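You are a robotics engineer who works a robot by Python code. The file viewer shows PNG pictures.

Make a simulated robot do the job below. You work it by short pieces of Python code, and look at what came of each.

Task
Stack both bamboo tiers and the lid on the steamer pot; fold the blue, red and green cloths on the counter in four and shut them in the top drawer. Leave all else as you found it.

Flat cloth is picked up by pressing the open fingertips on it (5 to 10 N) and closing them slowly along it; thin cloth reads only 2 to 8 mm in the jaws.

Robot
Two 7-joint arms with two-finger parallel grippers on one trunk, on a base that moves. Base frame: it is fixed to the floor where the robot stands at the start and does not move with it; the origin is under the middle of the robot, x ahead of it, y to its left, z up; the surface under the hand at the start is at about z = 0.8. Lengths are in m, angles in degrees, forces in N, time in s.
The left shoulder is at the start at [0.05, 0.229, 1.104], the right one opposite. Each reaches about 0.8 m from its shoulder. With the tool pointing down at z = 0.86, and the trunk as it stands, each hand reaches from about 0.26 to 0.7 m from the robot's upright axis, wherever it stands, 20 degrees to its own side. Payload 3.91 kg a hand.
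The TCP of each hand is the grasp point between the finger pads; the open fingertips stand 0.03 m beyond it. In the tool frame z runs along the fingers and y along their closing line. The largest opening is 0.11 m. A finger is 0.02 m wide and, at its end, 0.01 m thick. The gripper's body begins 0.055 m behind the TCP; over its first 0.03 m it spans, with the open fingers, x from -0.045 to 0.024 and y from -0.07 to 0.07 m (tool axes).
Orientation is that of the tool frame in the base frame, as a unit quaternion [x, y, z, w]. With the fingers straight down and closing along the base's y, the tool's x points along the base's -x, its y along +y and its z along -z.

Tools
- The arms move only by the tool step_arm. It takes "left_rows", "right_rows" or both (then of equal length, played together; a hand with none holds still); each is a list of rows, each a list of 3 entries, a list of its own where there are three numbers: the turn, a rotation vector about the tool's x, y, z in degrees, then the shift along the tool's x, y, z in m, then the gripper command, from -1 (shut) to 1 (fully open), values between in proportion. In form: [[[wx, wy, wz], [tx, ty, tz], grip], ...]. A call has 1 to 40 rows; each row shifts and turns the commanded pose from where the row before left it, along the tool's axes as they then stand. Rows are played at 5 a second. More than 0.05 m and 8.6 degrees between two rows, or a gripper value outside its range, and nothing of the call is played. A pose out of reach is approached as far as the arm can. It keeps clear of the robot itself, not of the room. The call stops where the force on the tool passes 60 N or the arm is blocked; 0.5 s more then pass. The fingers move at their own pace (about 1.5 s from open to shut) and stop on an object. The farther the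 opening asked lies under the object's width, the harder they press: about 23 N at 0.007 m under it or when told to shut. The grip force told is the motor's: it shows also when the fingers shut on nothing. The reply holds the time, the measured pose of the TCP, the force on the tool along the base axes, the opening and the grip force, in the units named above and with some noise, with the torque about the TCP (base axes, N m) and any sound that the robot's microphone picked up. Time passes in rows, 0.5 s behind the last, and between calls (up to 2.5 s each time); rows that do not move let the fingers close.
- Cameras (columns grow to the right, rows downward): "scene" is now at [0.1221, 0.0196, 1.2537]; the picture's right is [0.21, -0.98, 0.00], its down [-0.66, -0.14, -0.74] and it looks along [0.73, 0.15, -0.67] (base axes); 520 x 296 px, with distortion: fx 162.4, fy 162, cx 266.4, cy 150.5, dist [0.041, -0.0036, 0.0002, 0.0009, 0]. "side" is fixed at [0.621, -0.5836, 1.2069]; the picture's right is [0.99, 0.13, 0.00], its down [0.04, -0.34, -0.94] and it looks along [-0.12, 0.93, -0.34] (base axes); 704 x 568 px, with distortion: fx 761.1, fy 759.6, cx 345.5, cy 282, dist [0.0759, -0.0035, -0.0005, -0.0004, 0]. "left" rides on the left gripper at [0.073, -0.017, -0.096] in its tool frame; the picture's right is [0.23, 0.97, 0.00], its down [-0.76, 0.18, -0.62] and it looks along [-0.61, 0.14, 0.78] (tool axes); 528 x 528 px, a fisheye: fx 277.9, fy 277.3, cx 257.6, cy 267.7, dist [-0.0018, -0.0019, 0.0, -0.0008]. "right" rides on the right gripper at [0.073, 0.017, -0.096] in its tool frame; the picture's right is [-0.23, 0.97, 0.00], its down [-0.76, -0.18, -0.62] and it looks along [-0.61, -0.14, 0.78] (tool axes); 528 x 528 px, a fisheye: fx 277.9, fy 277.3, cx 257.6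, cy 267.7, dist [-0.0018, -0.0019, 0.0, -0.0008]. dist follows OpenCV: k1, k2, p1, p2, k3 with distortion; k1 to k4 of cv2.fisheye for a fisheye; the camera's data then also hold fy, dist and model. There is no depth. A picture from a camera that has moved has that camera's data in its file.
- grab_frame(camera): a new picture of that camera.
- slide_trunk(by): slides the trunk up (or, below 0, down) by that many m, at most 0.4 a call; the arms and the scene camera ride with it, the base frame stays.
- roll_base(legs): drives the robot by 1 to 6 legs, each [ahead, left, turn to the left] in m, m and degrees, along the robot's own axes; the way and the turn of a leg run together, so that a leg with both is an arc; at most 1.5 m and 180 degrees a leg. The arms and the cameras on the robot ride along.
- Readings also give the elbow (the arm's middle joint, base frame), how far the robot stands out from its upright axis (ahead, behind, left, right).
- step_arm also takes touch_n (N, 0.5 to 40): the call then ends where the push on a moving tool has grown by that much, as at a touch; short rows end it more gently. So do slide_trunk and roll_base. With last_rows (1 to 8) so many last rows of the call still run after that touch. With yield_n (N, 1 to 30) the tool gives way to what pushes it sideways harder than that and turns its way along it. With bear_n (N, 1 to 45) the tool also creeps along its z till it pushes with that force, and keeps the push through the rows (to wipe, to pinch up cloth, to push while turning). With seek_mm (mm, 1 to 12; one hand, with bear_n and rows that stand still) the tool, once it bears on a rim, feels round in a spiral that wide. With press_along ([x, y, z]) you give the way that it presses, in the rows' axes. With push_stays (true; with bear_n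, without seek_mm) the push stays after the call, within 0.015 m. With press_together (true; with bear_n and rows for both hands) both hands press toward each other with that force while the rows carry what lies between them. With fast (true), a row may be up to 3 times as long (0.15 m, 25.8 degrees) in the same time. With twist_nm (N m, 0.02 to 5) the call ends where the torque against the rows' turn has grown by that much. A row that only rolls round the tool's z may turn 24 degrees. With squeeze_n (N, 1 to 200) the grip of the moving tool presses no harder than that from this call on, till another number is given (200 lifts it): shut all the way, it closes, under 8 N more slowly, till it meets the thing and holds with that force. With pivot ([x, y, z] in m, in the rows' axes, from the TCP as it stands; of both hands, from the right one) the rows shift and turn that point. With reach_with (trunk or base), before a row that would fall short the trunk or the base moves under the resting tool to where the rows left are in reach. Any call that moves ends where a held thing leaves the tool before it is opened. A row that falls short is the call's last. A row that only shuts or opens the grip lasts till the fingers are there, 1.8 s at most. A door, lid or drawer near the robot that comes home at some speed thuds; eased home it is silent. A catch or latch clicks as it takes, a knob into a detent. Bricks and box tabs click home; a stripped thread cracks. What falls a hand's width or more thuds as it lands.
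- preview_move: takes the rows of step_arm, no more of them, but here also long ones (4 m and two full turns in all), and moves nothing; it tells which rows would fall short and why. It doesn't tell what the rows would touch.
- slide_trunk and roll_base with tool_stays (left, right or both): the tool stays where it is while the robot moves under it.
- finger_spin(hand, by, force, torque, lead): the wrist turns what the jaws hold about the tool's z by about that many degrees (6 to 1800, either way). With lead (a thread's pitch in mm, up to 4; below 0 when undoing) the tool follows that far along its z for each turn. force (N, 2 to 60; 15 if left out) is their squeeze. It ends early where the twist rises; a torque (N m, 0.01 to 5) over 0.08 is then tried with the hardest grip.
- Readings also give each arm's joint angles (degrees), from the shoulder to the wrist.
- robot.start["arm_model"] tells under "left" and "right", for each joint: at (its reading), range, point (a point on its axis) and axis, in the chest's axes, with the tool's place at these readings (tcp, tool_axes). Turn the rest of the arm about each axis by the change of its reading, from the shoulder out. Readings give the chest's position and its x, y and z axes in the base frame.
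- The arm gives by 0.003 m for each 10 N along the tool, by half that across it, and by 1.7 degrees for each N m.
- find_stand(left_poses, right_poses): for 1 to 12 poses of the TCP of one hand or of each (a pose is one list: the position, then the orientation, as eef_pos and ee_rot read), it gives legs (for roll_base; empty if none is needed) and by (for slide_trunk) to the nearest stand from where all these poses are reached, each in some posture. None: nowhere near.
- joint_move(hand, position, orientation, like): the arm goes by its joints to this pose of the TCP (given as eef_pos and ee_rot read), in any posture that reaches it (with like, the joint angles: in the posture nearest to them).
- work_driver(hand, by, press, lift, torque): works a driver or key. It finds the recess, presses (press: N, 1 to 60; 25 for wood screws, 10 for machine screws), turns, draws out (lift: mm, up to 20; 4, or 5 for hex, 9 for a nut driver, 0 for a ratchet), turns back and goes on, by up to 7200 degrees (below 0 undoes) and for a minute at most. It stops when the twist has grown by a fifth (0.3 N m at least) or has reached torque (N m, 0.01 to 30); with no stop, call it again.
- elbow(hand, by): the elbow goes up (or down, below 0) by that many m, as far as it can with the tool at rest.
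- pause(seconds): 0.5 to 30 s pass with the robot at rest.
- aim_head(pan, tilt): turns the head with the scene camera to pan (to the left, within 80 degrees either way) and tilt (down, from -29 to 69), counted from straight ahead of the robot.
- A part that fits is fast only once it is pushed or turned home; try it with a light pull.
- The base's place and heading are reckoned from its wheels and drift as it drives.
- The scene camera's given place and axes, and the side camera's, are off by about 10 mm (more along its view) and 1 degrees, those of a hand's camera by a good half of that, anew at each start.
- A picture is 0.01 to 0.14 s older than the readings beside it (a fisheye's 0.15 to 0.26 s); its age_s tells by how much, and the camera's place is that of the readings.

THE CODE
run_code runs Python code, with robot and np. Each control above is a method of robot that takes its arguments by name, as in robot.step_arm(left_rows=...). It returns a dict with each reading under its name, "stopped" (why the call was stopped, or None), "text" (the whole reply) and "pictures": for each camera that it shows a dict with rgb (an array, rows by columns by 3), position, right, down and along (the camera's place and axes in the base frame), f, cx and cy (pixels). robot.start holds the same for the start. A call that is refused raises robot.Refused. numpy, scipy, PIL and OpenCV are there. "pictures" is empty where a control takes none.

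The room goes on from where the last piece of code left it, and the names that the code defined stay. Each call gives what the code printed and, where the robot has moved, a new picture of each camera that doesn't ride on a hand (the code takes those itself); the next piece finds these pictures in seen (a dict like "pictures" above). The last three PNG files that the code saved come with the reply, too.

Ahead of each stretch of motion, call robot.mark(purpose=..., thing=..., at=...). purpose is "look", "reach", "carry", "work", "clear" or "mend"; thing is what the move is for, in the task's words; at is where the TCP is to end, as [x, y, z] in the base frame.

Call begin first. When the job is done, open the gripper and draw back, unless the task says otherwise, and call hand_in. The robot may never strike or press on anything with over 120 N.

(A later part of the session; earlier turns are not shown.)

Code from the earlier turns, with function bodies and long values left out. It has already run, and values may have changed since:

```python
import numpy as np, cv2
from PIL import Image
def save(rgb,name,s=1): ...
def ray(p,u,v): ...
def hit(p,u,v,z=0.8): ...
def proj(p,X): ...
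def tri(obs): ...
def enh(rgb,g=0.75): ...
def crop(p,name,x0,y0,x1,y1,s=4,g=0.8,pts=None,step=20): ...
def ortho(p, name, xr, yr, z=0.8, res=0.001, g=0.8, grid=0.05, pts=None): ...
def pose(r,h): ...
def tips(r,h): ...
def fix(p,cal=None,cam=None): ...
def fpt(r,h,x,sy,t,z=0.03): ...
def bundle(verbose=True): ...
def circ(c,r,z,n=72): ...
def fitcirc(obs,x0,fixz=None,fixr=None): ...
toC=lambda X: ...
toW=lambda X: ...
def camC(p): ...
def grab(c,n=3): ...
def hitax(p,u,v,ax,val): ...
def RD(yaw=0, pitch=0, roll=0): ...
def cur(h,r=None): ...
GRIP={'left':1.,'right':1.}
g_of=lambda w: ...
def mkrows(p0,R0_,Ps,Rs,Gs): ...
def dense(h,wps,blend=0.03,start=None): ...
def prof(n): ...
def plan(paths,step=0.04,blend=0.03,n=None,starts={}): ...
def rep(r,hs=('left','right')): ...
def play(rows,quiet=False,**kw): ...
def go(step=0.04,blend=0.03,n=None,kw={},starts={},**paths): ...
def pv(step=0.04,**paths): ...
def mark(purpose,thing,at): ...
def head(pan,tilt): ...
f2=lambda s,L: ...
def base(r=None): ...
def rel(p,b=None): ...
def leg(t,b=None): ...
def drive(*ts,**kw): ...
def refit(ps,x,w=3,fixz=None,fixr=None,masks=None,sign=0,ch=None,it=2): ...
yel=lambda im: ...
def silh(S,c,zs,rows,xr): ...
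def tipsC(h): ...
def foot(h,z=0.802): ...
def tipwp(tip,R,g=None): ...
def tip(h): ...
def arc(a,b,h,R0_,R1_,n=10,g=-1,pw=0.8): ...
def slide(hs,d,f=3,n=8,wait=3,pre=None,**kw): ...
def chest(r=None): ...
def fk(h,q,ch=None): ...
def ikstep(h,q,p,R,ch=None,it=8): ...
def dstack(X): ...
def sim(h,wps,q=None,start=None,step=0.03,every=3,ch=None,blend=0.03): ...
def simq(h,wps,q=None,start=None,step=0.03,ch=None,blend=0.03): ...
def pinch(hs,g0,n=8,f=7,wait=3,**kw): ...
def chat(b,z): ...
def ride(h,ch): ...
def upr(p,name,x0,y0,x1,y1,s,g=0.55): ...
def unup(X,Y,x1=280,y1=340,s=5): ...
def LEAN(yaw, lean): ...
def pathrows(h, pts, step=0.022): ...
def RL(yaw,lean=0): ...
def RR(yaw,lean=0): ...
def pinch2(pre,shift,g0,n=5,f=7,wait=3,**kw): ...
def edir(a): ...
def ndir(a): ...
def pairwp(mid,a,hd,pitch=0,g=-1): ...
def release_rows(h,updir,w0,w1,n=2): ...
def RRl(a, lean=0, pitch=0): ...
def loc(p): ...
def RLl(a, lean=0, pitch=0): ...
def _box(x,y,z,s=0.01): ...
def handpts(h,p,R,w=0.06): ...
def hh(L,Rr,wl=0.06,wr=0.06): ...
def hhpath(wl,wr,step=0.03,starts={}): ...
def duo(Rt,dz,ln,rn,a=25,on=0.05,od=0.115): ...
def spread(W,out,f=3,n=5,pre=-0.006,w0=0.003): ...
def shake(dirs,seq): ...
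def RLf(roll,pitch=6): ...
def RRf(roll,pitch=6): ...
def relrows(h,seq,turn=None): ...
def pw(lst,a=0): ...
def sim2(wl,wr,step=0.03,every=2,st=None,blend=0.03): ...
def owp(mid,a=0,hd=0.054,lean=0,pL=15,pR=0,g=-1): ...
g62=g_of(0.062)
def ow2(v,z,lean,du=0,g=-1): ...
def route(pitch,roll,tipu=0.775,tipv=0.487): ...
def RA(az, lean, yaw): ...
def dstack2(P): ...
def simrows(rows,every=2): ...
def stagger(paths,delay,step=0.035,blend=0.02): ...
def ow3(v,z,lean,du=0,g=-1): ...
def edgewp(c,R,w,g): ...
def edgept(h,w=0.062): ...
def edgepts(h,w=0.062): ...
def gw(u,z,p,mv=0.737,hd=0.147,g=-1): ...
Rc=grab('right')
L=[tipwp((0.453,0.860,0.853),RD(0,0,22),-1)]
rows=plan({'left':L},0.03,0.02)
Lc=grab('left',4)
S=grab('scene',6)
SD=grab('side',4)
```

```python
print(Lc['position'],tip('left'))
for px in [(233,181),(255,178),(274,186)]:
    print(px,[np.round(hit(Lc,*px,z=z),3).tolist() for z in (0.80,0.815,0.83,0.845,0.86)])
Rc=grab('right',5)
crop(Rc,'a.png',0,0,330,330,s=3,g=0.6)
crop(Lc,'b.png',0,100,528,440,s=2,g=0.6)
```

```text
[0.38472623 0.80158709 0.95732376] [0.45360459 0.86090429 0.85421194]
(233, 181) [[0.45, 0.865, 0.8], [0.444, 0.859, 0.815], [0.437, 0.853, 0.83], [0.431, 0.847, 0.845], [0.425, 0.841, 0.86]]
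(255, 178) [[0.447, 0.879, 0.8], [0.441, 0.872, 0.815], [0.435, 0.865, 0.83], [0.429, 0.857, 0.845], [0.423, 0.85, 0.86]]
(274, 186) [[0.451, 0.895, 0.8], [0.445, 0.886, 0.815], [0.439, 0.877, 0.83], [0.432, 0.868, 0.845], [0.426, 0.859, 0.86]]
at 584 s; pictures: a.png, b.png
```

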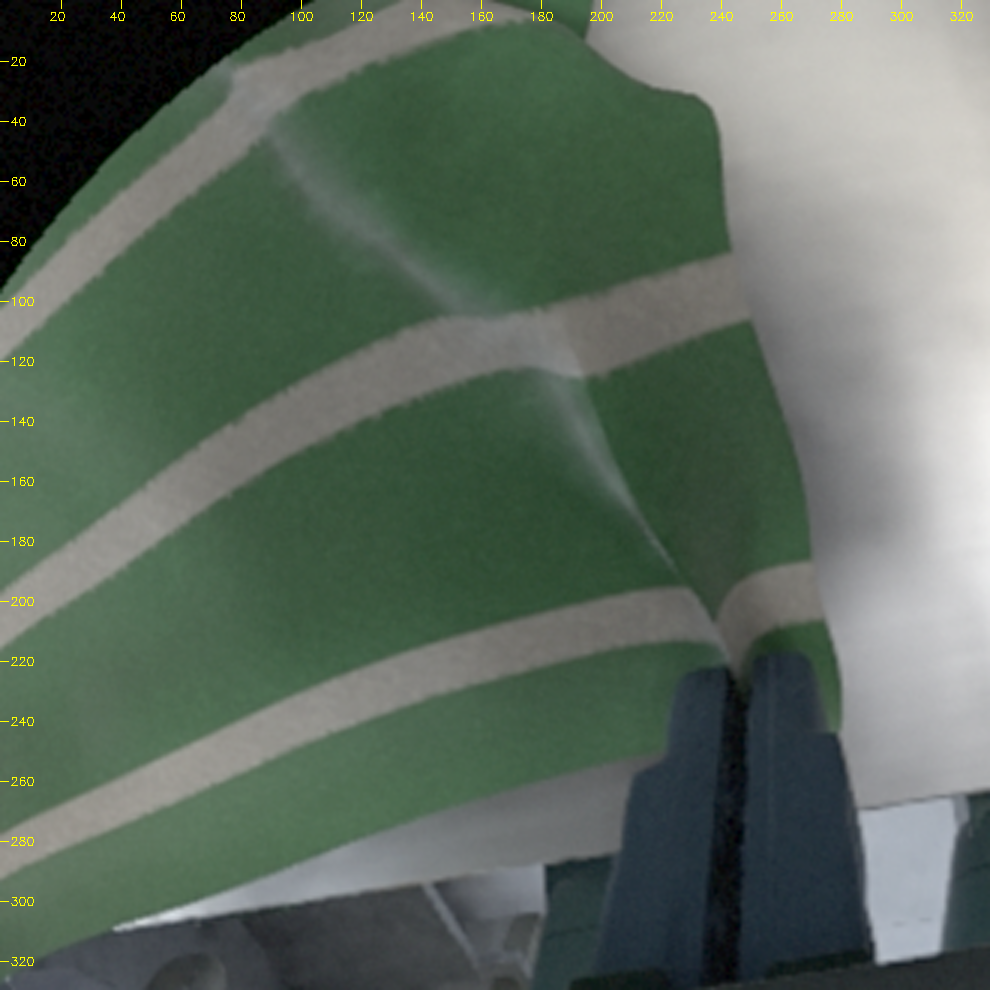

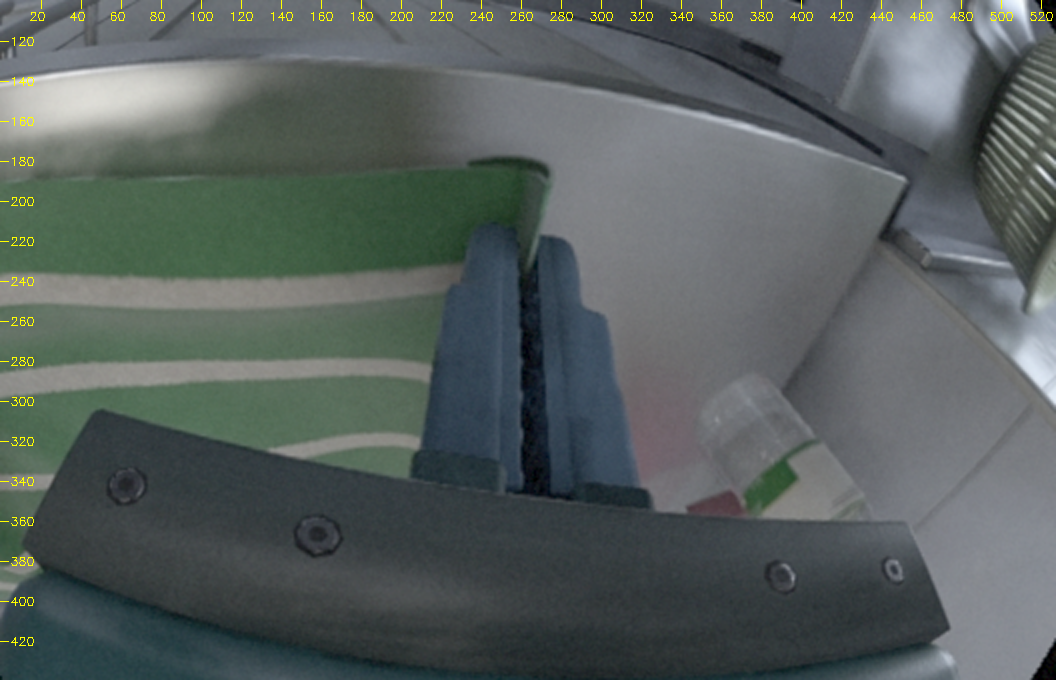

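```python
L=[tipwp((0.454,0.850,0.836),RD(0,0,20),-1),tipwp((0.456,0.822,0.825),RD(0,0,13),-1),tipwp((0.457,0.800,0.815),RD(0,0,4),-1),tipwp((0.457,0.795,0.811),RD(0,0,0),-1)]
rows=plan({'left':L},0.018,0.01)
simrows(rows,1)
mark('mend','green cloth',L[-1][0])
r=play(rows)
Lc=grab('left',4); S=grab('scene',6); SD=grab('side',4)
crop(Lc,'a.png',120,100,420,370,s=3,g=0.6)
ortho(S,'b.png',(0.38,0.85),(0.42,1.08),res=0.0008)
crop(SD,'c.png',440,190,680,320,s=5,g=0.6)
```

```text
1 L [0.454 0.847 0.877] [  70   46  -94  118   63 -102   73] R [0.456 0.567 0.842] [  80   23 -108  107 -106   72   88] aa 0.101 ah 0.108 hh 0.102 stack 0.083 err 0.000
2 L [0.454 0.841 0.868] [  69   46  -94  117   62 -100   74] R [0.456 0.567 0.842] [  80   23 -108  107 -106   72   88] aa 0.098 ah 0.106 hh 0.099 stack 0.083 err 0.000
3 L [0.455 0.832 0.861] [ 68  45 -93 116  62 -97  74] R [0.456 0.567 0.842] [  80   23 -108  107 -106   72   88] aa 0.097 ah 0.102 hh 0.093 stack 0.083 err 0.000
4 L [0.455 0.821 0.857] [ 67  45 -92 116  63 -95  73] R [0.456 0.567 0.842] [  80   23 -108  107 -106   72   88] aa 0.096 ah 0.100 hh 0.087 stack 0.083 err 0.000
5 L [0.456 0.813 0.853] [ 66  45 -92 116  63 -92  73] R [0.456 0.567 0.842] [  80   23 -108  107 -106   72   88] aa 0.097 ah 0.099 hh 0.084 stack 0.083 err 0.000
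6 L [0.456 0.807 0.85 ] [ 66  46 -91 116  64 -90  72] R [0.456 0.567 0.842] [  80   23 -108  107 -106   72   88] aa 0.101 ah 0.101 hh 0.083 stack 0.083 err 0.000
7 L [0.457 0.802 0.847] [ 65  46 -90 116  64 -87  71] R [0.456 0.567 0.842] [  80   23 -108  107 -106   72   88] aa 0.105 ah 0.103 hh 0.083 stack 0.083 err 0.000
8 L [0.457 0.797 0.844] [ 64  47 -90 116  65 -84  70] R [0.456 0.567 0.842] [  80   23 -108  107 -106   72   88] aa 0.110 ah 0.107 hh 0.084 stack 0.083 err 0.000
9 L [0.457 0.796 0.842] [ 63  48 -89 116  65 -82  69] R [0.456 0.567 0.842] [  80   23 -108  107 -106   72   88] aa 0.115 ah 0.110 hh 0.086 stack 0.083 err 0.000
10 L [0.457 0.795 0.841] [ 63  48 -89 116  65 -81  69] R [0.456 0.567 0.842] [  80   23 -108  107 -106   72   88] aa 0.118 ah 0.112 hh 0.088 stack 0.083 err 0.000
min arm-arm 0.096 arm-hand 0.099 hand-hand 0.083 stack 0.083 err 0.000
left p [0.4568 0.7955 0.8405] yaw 0.1 z [ 0.003 -0.004 -1.   ] F [-0.1 -0.   0.5] T [ 0.03 -0.01 -0.01] gap 0.003 gf 4.1 elb [0.33 1.06 1.08] q [61.9, 48.7, -87.8, 115.8, 65.0, -80.9, 68.7]
t 586.5 stopped None base [0.089 0.611] 0.4 chest z 1.1876
  >> left joints allow a turn about the tool's z of: [250.0, -110.0] | stops so far: 1
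at 586 s; pictures: scene, side, a.png, b.png, c.png
```

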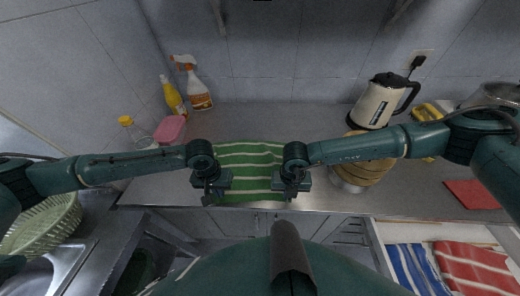

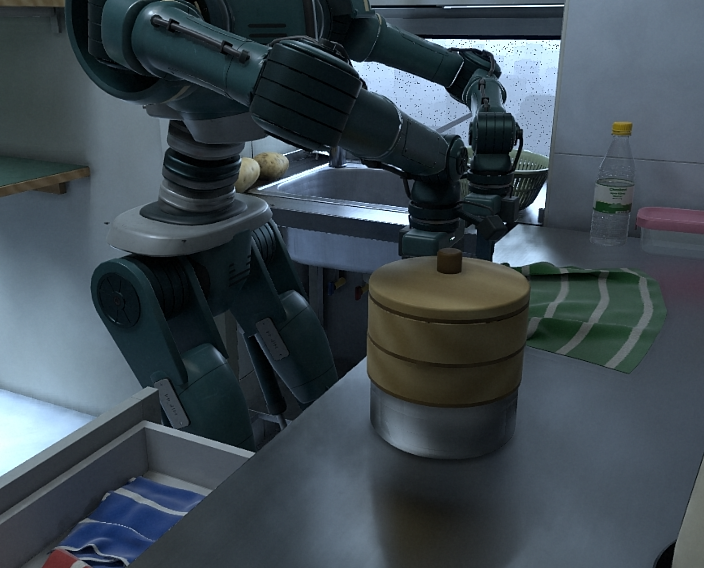

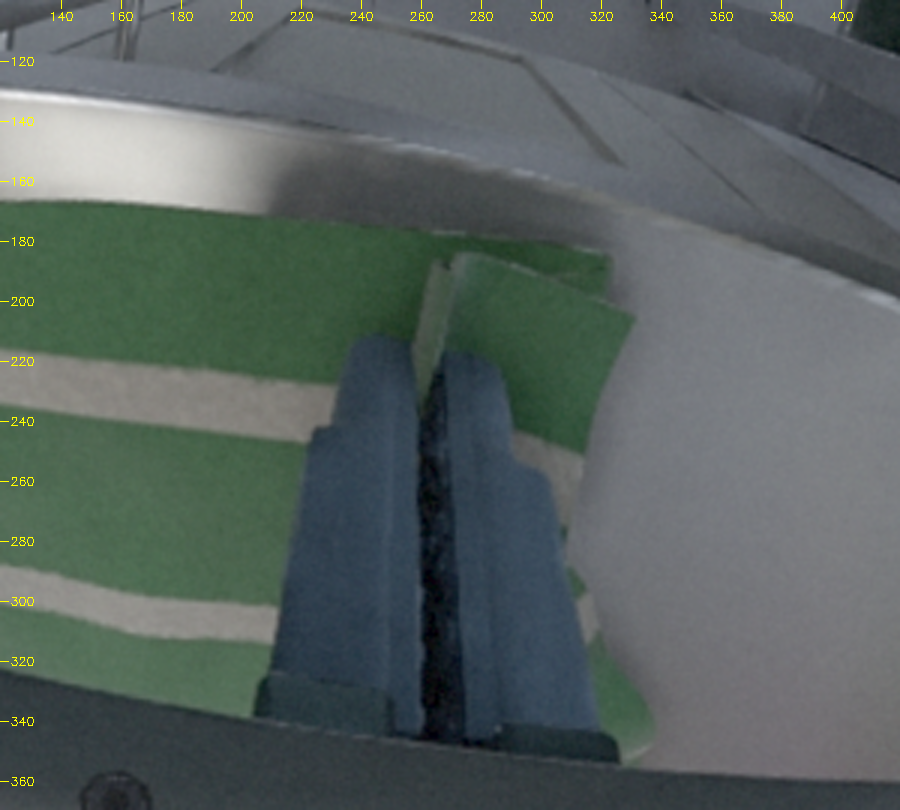

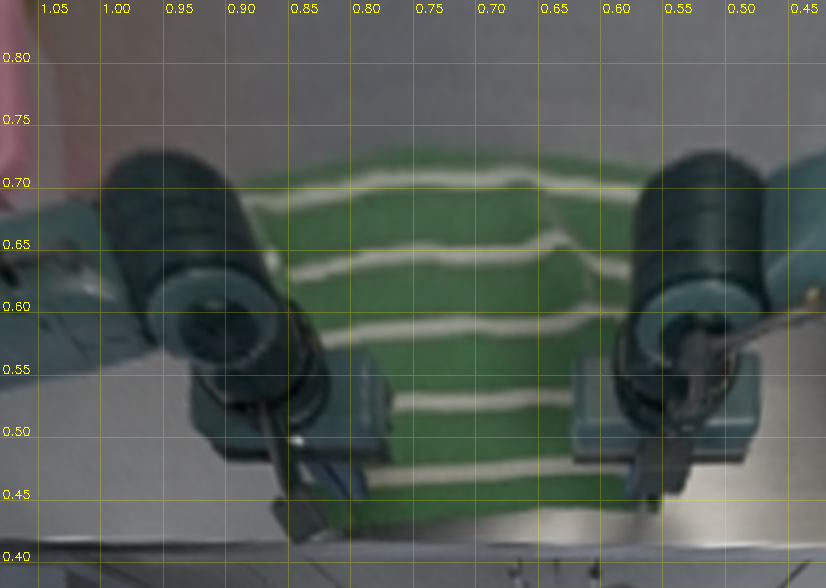

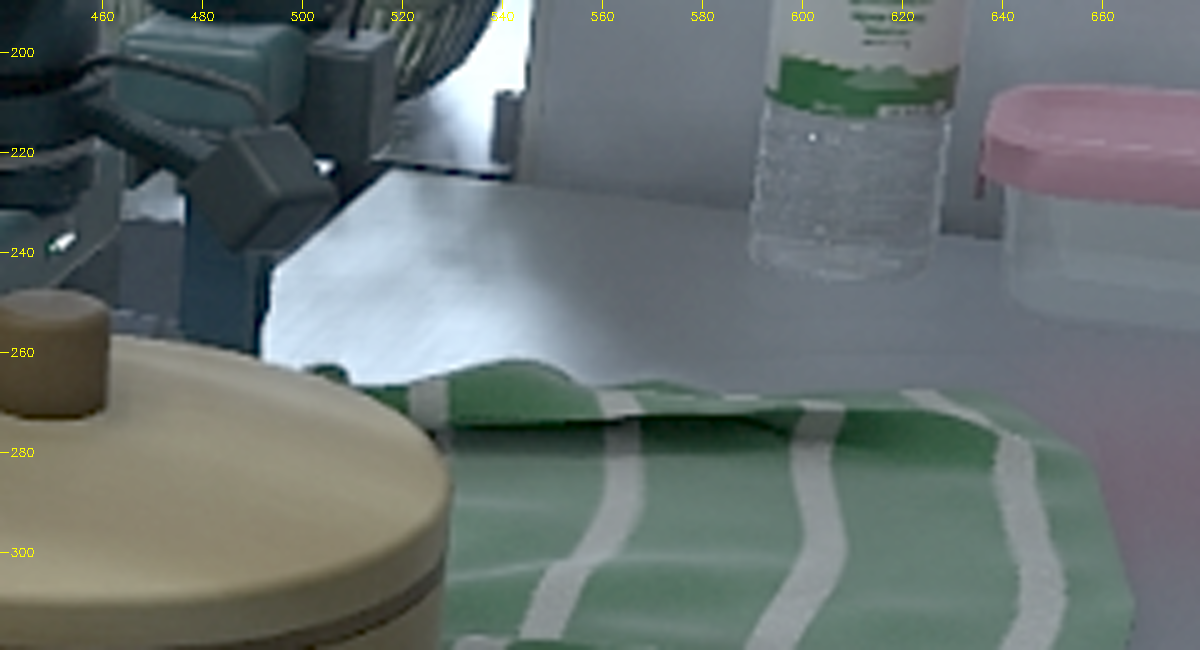

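```python
L=[tipwp((0.457,0.825,0.814),RD(0,0,14),-1),tipwp((0.456,0.852,0.811),RD(0,0,14),-1),tipwp((0.456,0.862,0.809),RD(0,0,8),-1)]
rows=plan({'left':L},0.02,0.01)
simrows(rows,0)
mark('mend','green cloth',L[-1][0])
r=play(rows)
Lc=grab('left',4); S=grab('scene',6); SD=grab('side',4)
crop(Lc,'a.png',120,100,420,370,s=3,g=0.6)
ortho(S,'b.png',(0.38,0.85),(0.42,1.08),res=0.0008)
crop(SD,'c.png',440,190,680,320,s=5,g=0.6)
```

```text
min arm-arm 0.097 arm-hand 0.096 hand-hand 0.085 stack 0.083 err 0.000
left p [0.4553 0.8565 0.8386] yaw 0.1 z [-0.004  0.143 -0.99 ] F [-0.1 -0.6  0.2] T [ 0.07 -0.01 -0.01] gap 0.003 gf 3.4 elb [0.31 1.08 1.1 ] q [64.2, 54.3, -91.1, 116.2, 63.0, -84.8, 65.3]
t 588.7 stopped None base [0.089 0.611] 0.4 chest z 1.187
  >> left joints allow a turn about the tool's z of: [240.0, -110.0] | stops so far: 1
at 589 s; pictures: scene, side, a.png, b.png, c.png
```

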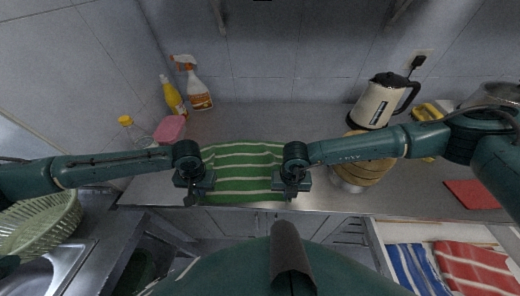

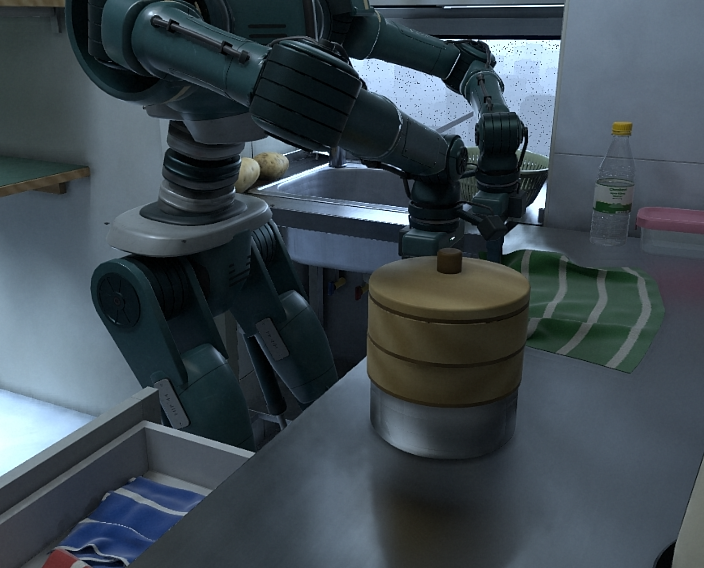

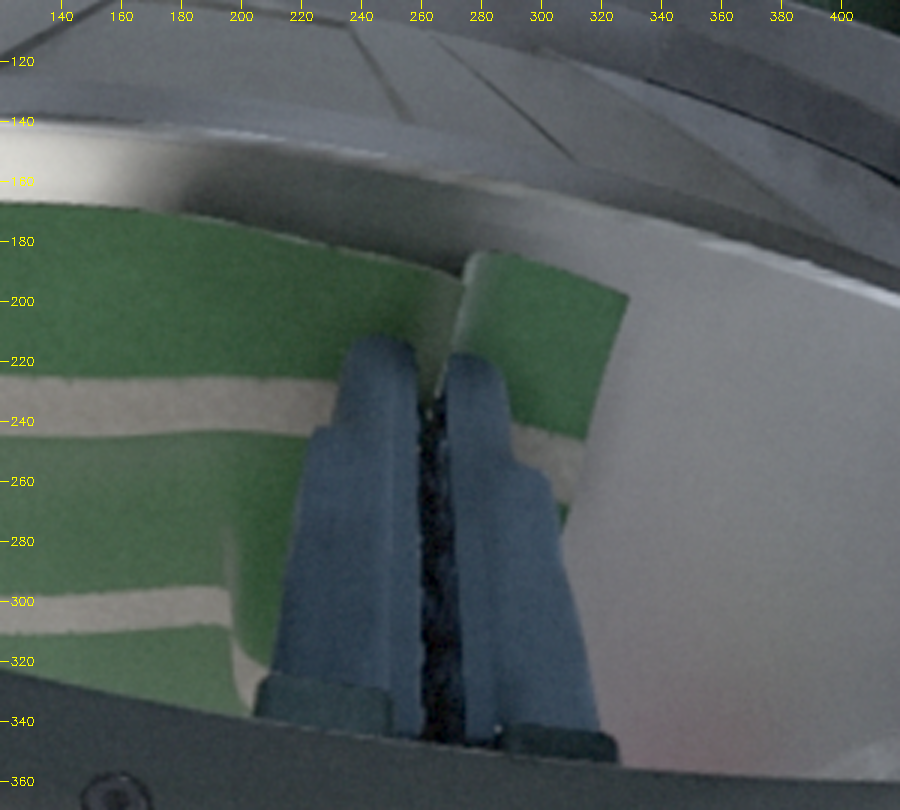

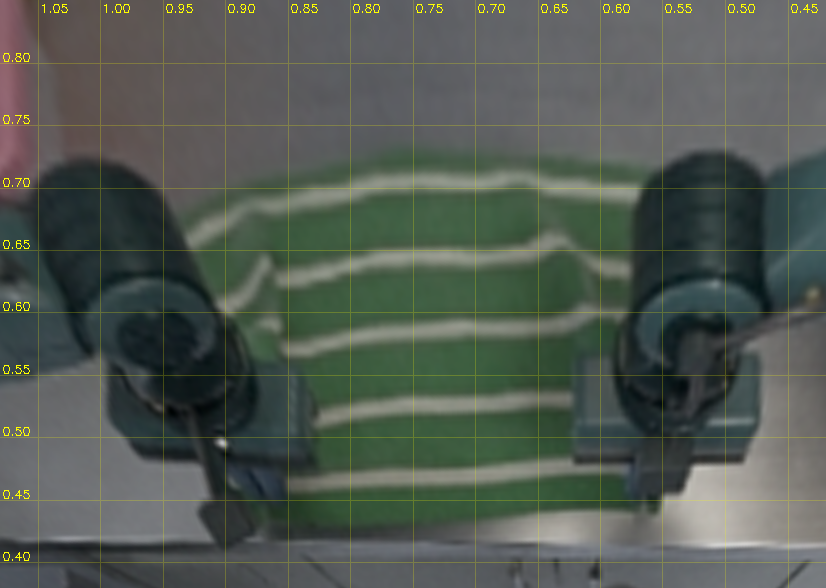

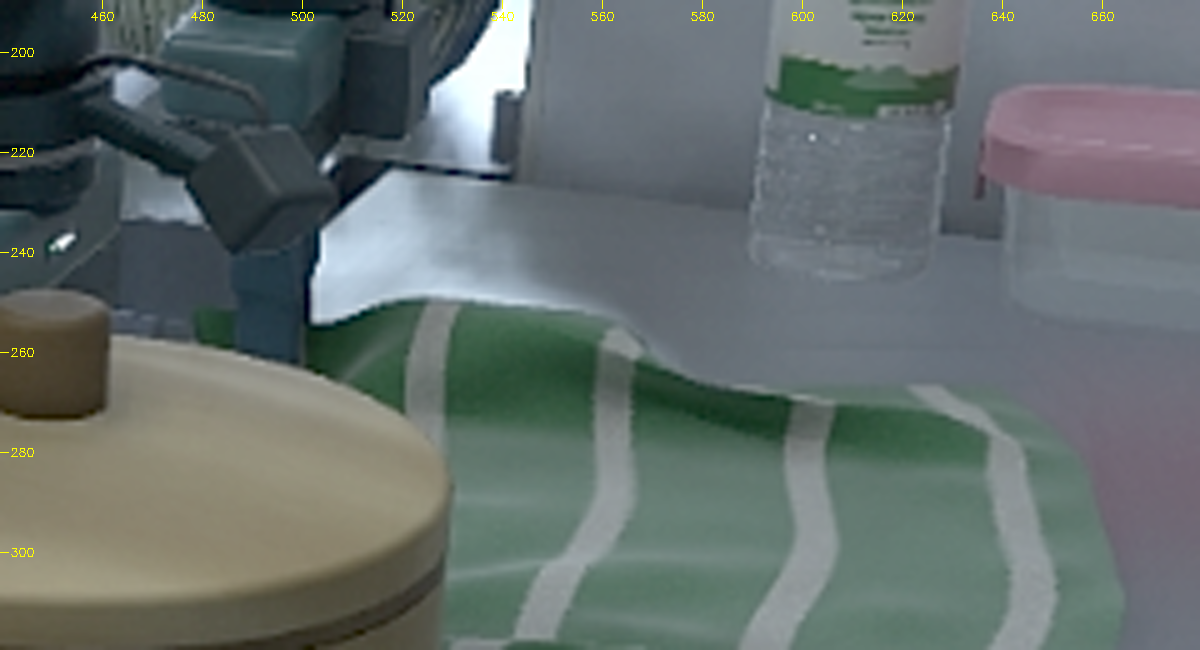

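```python
mark('mend','green cloth',(0.456,0.882,0.834))
go(left=[tipwp((0.456,0.862,0.807),RD(0,0,0),-1)],right=[tipwp((0.453,0.566,0.807),RD(-180,0,0),-1)],step=0.03)
r=spread({'left':0.044,'right':0.052},{'left':[0,1,0],'right':[0,-1,0]},f=4,n=6,pre=-0.002)
Lc=grab('left',4); S=grab('scene',6); SD=grab('side',4); Rc=grab('right',4)
Image.fromarray(np.hstack([enh(Lc['rgb'],0.8),enh(Rc['rgb'],0.8)])).resize((1584,792),Image.BICUBIC).save('a.png')
ortho(S,'b.png',(0.38,0.85),(0.42,1.08),res=0.0008)
crop(SD,'c.png',440,190,700,400,s=4,g=0.6)
```

```text
left p [0.4561 0.8628 0.8372] yaw 0.1 z [ 0.003 -0.006 -1.   ] F [ 0.  -0.1  0. ] T [ 0.02 -0.   -0.01] gap 0.003 gf 3.2 elb [0.29 1.1  1.11] q [62.2, 59.8, -88.7, 116.2, 67.1, -75.9, 59.0]
right p [0.4529 0.5663 0.8367] yaw 179.8 z [ 0.004  0.001 -1.   ] F [0.1 0.3 0.3] T [-0.03  0.02  0.03] gap 0.003 gf 3.1 elb [0.43 0.28 1.13] q [79.6, 22.8, -108.8, 107.0, -106.9, 71.5, 88.9]
t 589.6 stopped None base [0.089 0.611] 0.4 chest z 1.187
  >> left joints allow a turn about the tool's z of: [230.0, -120.0] | right joints allow a turn about the tool's z of: [90.0, -260.0] | stops so far: 1
left p [0.4567 0.8812 0.834 ] yaw 0.1 z [ 0.003 -0.004 -1.   ] F [ 0.3 -2.6  4.7] T [0.02 0.08 0.01] gap 0.044 gf 0.0 elb [0.28 1.11 1.11] q [61.5, 62.2, -88.4, 115.3, 67.5, -74.5, 55.9]
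right p [0.4531 0.542  0.8338] yaw -179.9 z [ 0.001  0.004 -1.   ] F [-0.   2.7  5. ] T [-0.15  0.07  0.01] gap 0.0514 gf 0.0 elb [0.42 0.26 1.13] q [79.5, 27.1, -109.5, 109.0, -107.7, 70.5, 86.6]
t 591.8 stopped None base [0.089 0.611] 0.4 chest z 1.187
  >> left joints allow a turn about the tool's z of: [230.0, -120.0] | right joints allow a turn about the tool's z of: [90.0, -260.0] | stops so far: 1
at 592 s; pictures: scene, side, a.png, b.png, c.png
```

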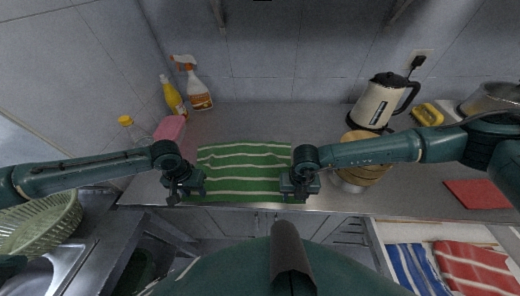

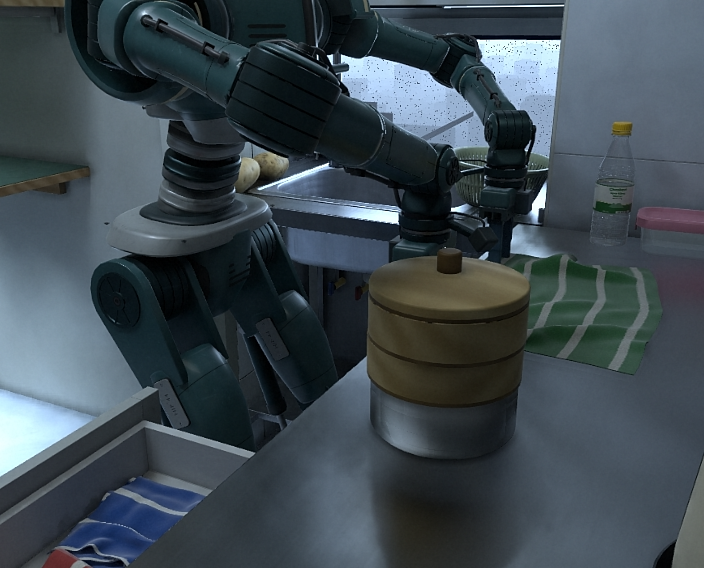

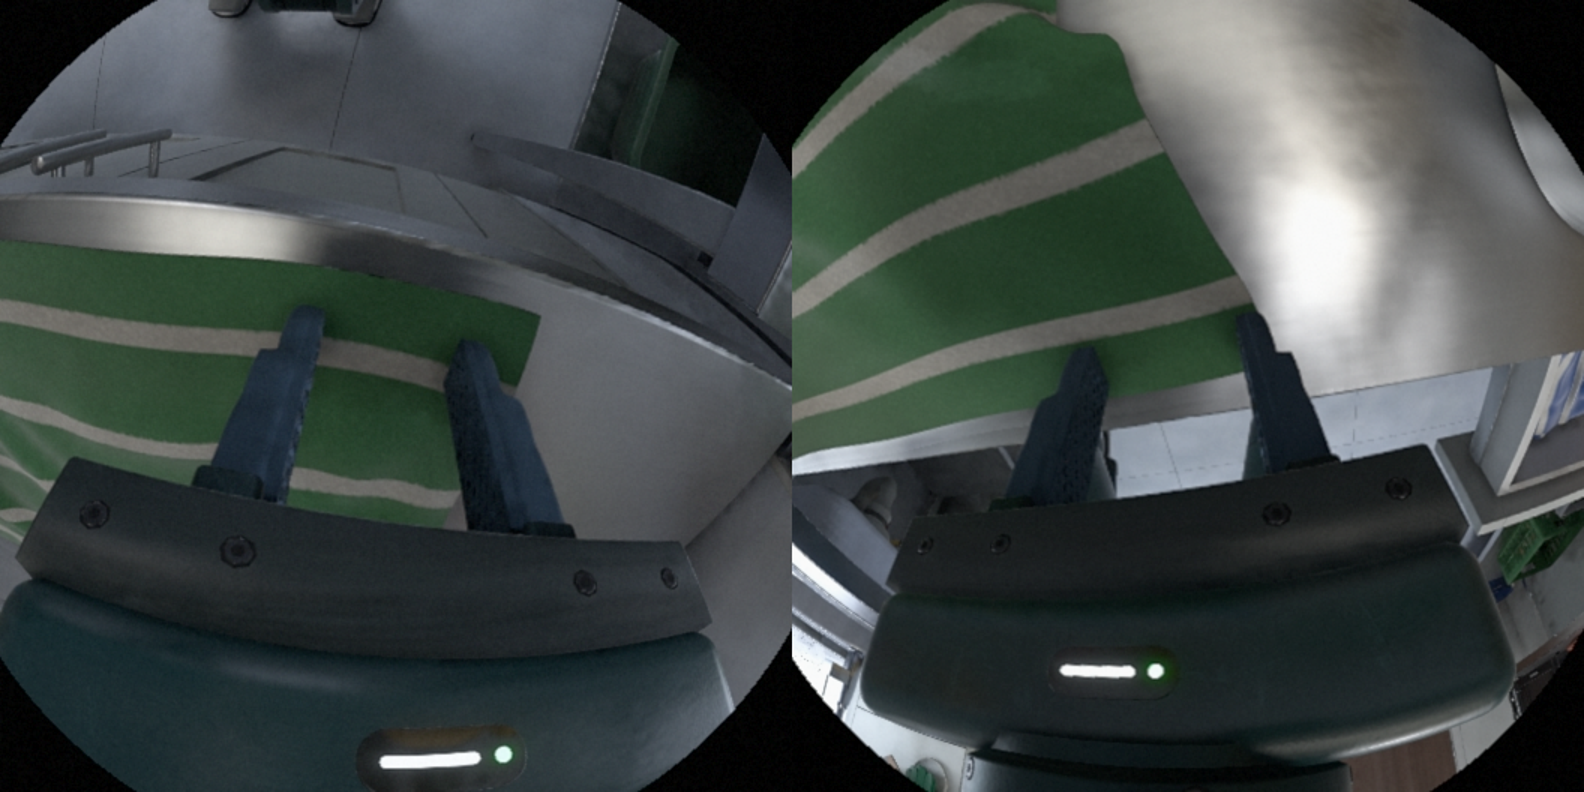

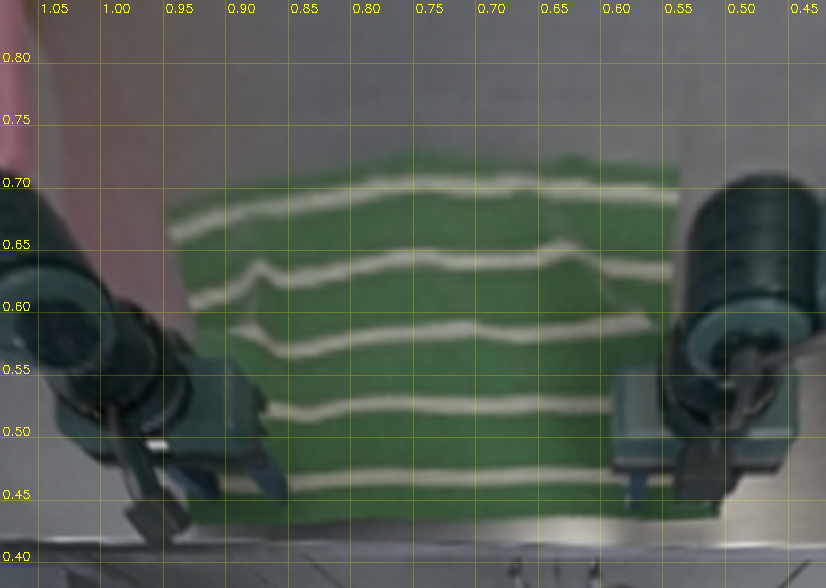

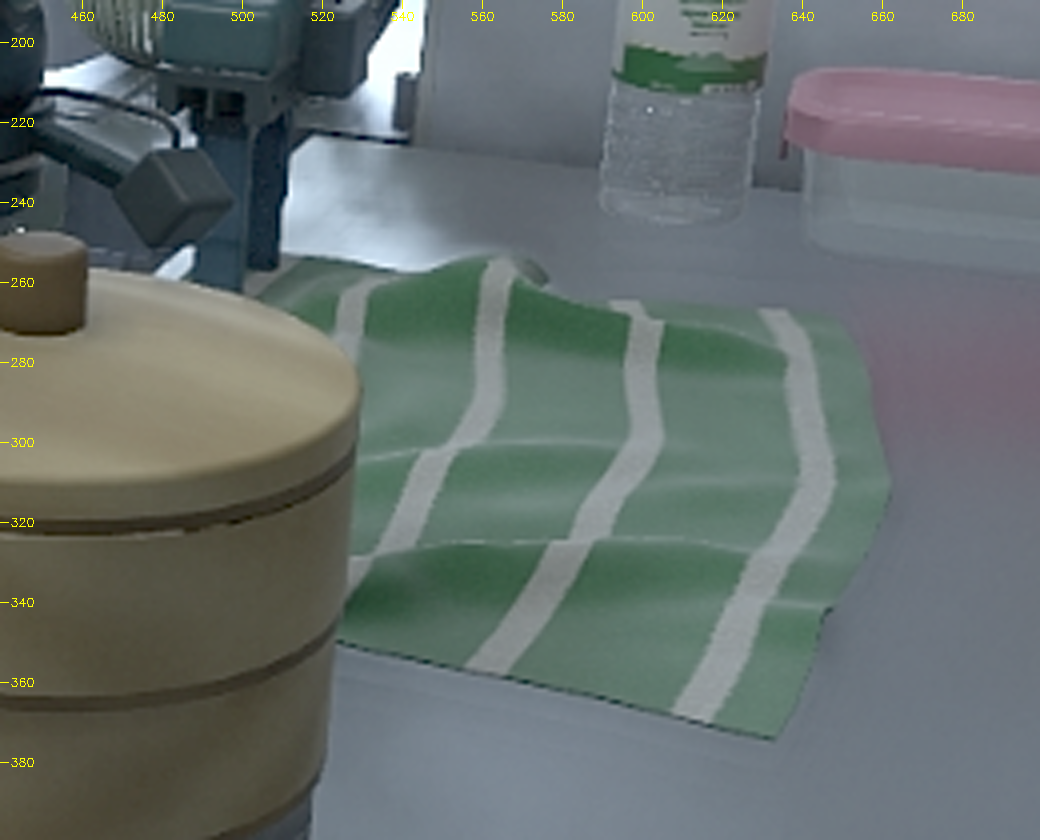

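```python
tl=tip('left'); tr=tip('right')
L=[tipwp(tl+[0.002,0,0.03],RD(3,0,0),GRIP['left']),tipwp((0.51,0.897,0.865),RD(45,0,0),g62),tipwp((0.566,0.905,0.862),RD(90,0,0),g62)]
Rr=[tipwp(tr+[0.002,0,0.03],RD(-177,0,0),GRIP['right']),tipwp((0.515,0.545,0.865),RD(-135,0,0),g62),tipwp((0.572,0.548,0.862),RD(-90,0,0),g62)]
rows=plan({'left':L,'right':Rr},0.04,0.02)
simrows(rows,3)
r=robot.preview_move(left_rows=rows['left'],right_rows=rows['right']); print(len(rows['left']),r['text'])
```

```text
1 L [0.458 0.881 0.847] [ 63  63 -88 117  69 -76  57] R [0.454 0.542 0.847] [  81   27 -109  110 -106   72   85] aa 0.230 ah 0.220 hh 0.199 stack 0.080 err 0.000
4 L [0.478 0.887 0.876] [ 65  63 -84 114  73 -80  72] R [0.478 0.543 0.876] [  85   27 -107  107 -100   73   64] aa 0.234 ah 0.220 hh 0.196 stack 0.078 err 0.000
7 L [0.504 0.895 0.892] [ 67  61 -81 110  76 -83  89] R [0.508 0.545 0.891] [  88   26 -107  102  -96   73   37] aa 0.241 ah 0.213 hh 0.191 stack 0.057 err 0.000
10 L [0.531 0.9   0.894] [ 67  58 -80 103  76 -84 106] R [0.536 0.546 0.894] [  88   24 -106   95  -93   73   11] aa 0.244 ah 0.198 hh 0.172 stack 0.065 err 0.000
13 L [0.557 0.904 0.892] [ 67  55 -78  96  76 -85 124] R [0.563 0.548 0.892] [  88   22 -106   88  -92   73  -16] aa 0.246 ah 0.202 hh 0.153 stack 0.075 err 0.000
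15 L [0.566 0.905 0.892] [ 67  53 -78  94  76 -85 130] R [0.572 0.548 0.892] [  87   21 -106   86  -91   73  -24] aa 0.247 ah 0.206 hh 0.157 stack 0.076 err 0.000
min arm-arm 0.230 arm-hand 0.197 hand-hand 0.153 stack 0.055 err 0.000
15 every row is in reach
at 592 s; pictures: scene, side
```

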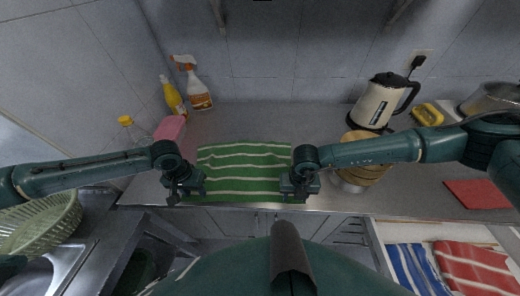

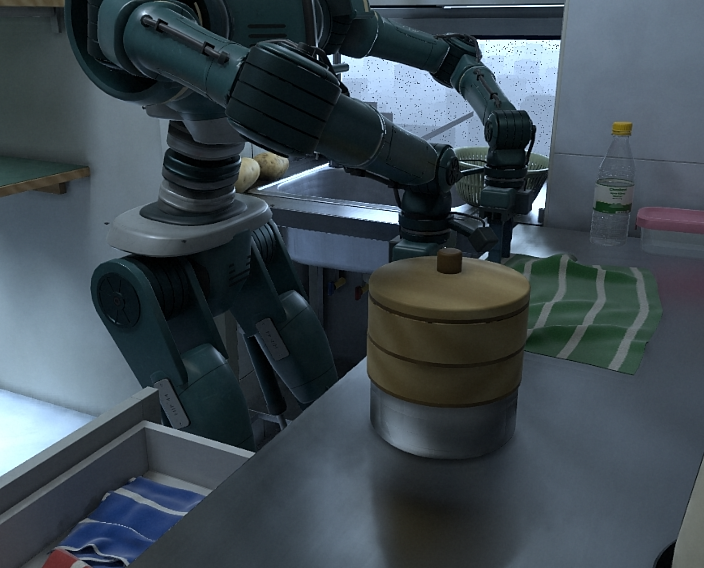

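```python
mark('reach','green cloth',L[-1][0])
r=play(rows)
Lc=grab('left',4); S=grab('scene',6); SD=grab('side',4); Rc=grab('right',4)
a=ortho(Lc,'a.png',(0.40,0.76),(0.70,1.0),z=0.802,res=0.0005,grid=0.02)
b=ortho(Rc,'b.png',(0.40,0.76),(0.46,0.76),z=0.802,res=0.0005,grid=0.02)
ortho(S,'c.png',(0.38,0.85),(0.42,1.08),res=0.0008)
```

```text
left p [0.5664 0.9066 0.8898] yaw 89.9 z [-0.001 -0.002 -1.   ] F [-0.2 -0.2  0.3] T [ 0.02 -0.02 -0.01] gap 0.0625 gf 0.0 elb [0.32 1.08 1.11] q [66.7, 53.3, -77.0, 93.8, 76.1, -85.0, 129.2]
right p [0.5717 0.5477 0.8892] yaw -89.8 z [-0.004 -0.002 -1.   ] F [0.  0.2 0.1] T [-0.04  0.    0.02] gap 0.0607 gf 0.1 elb [0.44 0.3  1.17] q [87.3, 20.7, -105.8, 85.6, -91.2, 73.2, -24.7]
t 595.3 stopped None base [0.089 0.611] 0.4 chest z 1.1863
  >> left joints allow a turn about the tool's z of: [300.0, -40.0] | right joints allow a turn about the tool's z of: [190.0, -140.0] | stops so far: 1
at 595 s; pictures: scene, side, a.png, b.png, c.png
```

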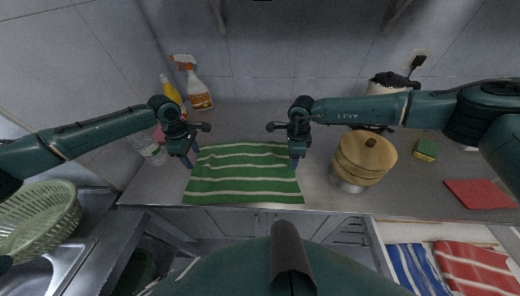

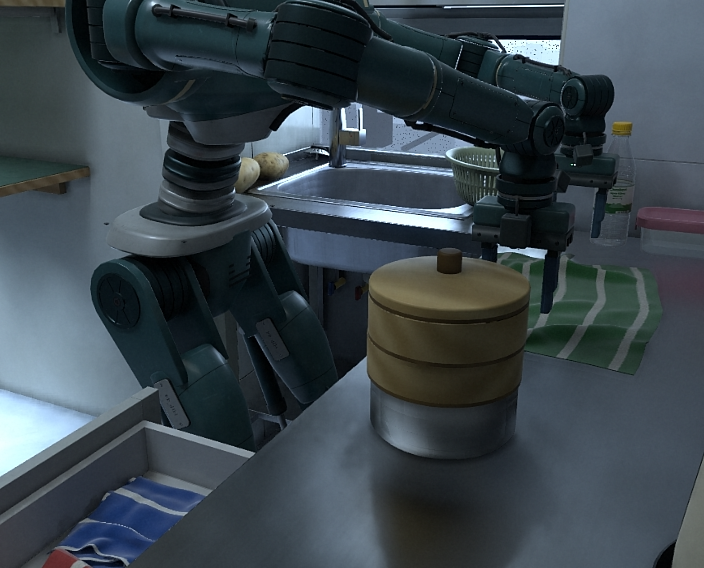

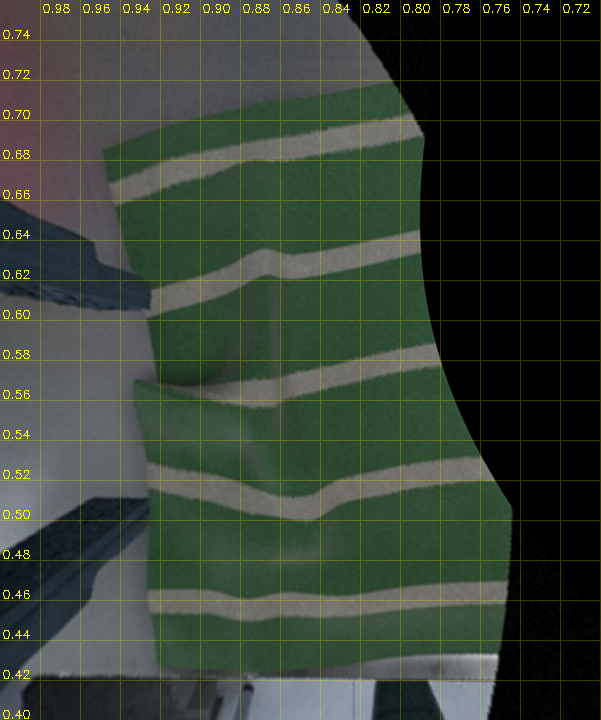

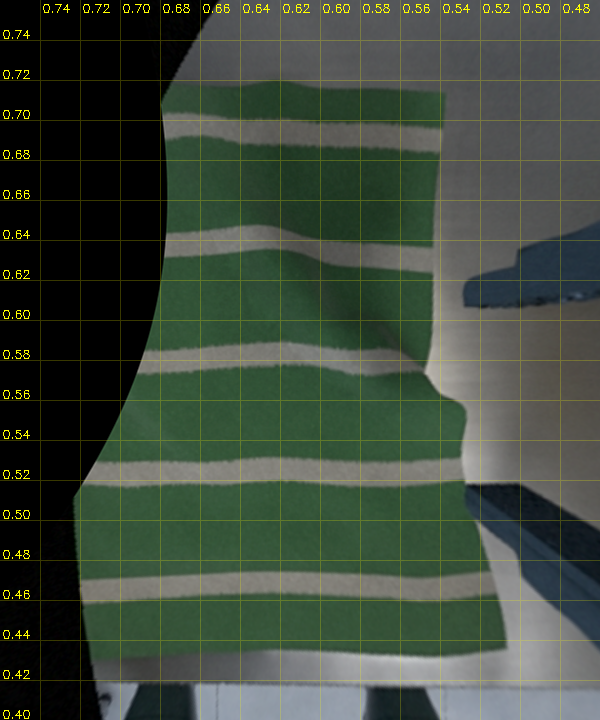

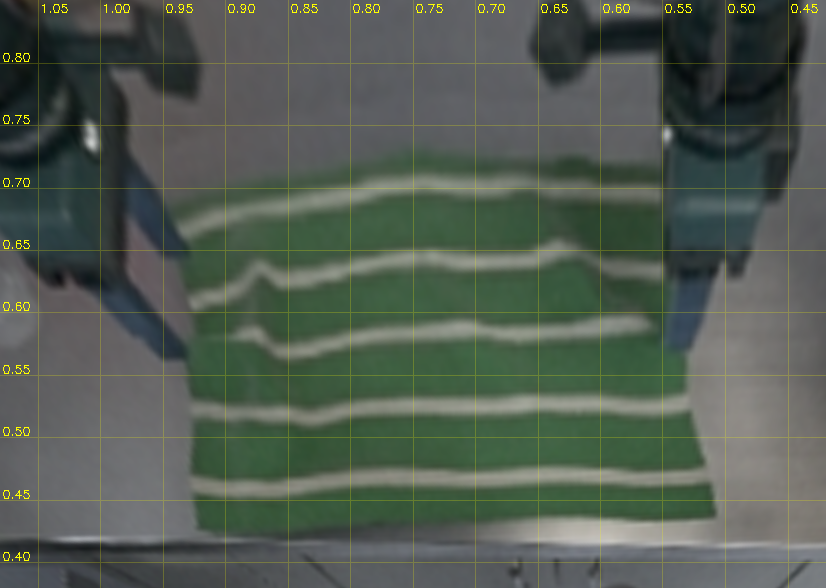

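```python
L=[tipwp((0.5615,0.908,0.819),RD(90,0,0),g62)]
Rr=[tipwp((0.5725,0.554,0.819),RD(-81,0,0),g62)]
rows=plan({'left':L,'right':Rr},0.03,0.02); simrows(rows,0)
mark('reach','green cloth',(0.5615,0.908,0.834))
r=play(rows)
Lc=grab('left',4); Rc=grab('right',4)
a=ortho(Lc,'a.png',(0.42,0.72),(0.76,0.98),z=0.802,res=0.0004,grid=0.02,pts=[(0.5305,0.908),(0.5925,0.908)])
b=ortho(Rc,'b.png',(0.42,0.72),(0.48,0.70),z=0.802,res=0.0004,grid=0.02,pts=[(0.542,0.549),(0.603,0.559)])
Image.fromarray(np.hstack([enh(Lc['rgb'],0.8),enh(Rc['rgb'],0.8)])).resize((1584,792),Image.BICUBIC).save('c.png')
```

```text
min arm-arm 0.244 arm-hand 0.200 hand-hand 0.150 stack 0.074 err 0.000
left p [0.5611 0.9086 0.8489] yaw 89.8 z [-0.001 -0.002 -1.   ] F [-0.3  0.1  0.3] T [-0.   -0.02 -0.01] gap 0.0625 gf 0.1 elb [0.32 1.08 1.1 ] q [63.3, 52.6, -79.7, 91.7, 73.7, -79.5, 128.8]
right p [0.5732 0.5536 0.8495] yaw -81.2 z [ 0.004 -0.    -1.   ] F [0.  0.2 0.4] T [-0.05  0.01  0.02] gap 0.0607 gf 0.0 elb [0.44 0.31 1.15] q [83.1, 18.2, -107.6, 81.5, -94.1, 69.5, -33.6]
t 596.2 stopped None base [0.089 0.611] 0.4 chest z 1.188
  >> left joints allow a turn about the tool's z of: [300.0, -40.0] | right joints allow a turn about the tool's z of: [210.0, -130.0] | stops so far: 1
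at 596 s; pictures: scene, side, a.png, b.png, c.png
```

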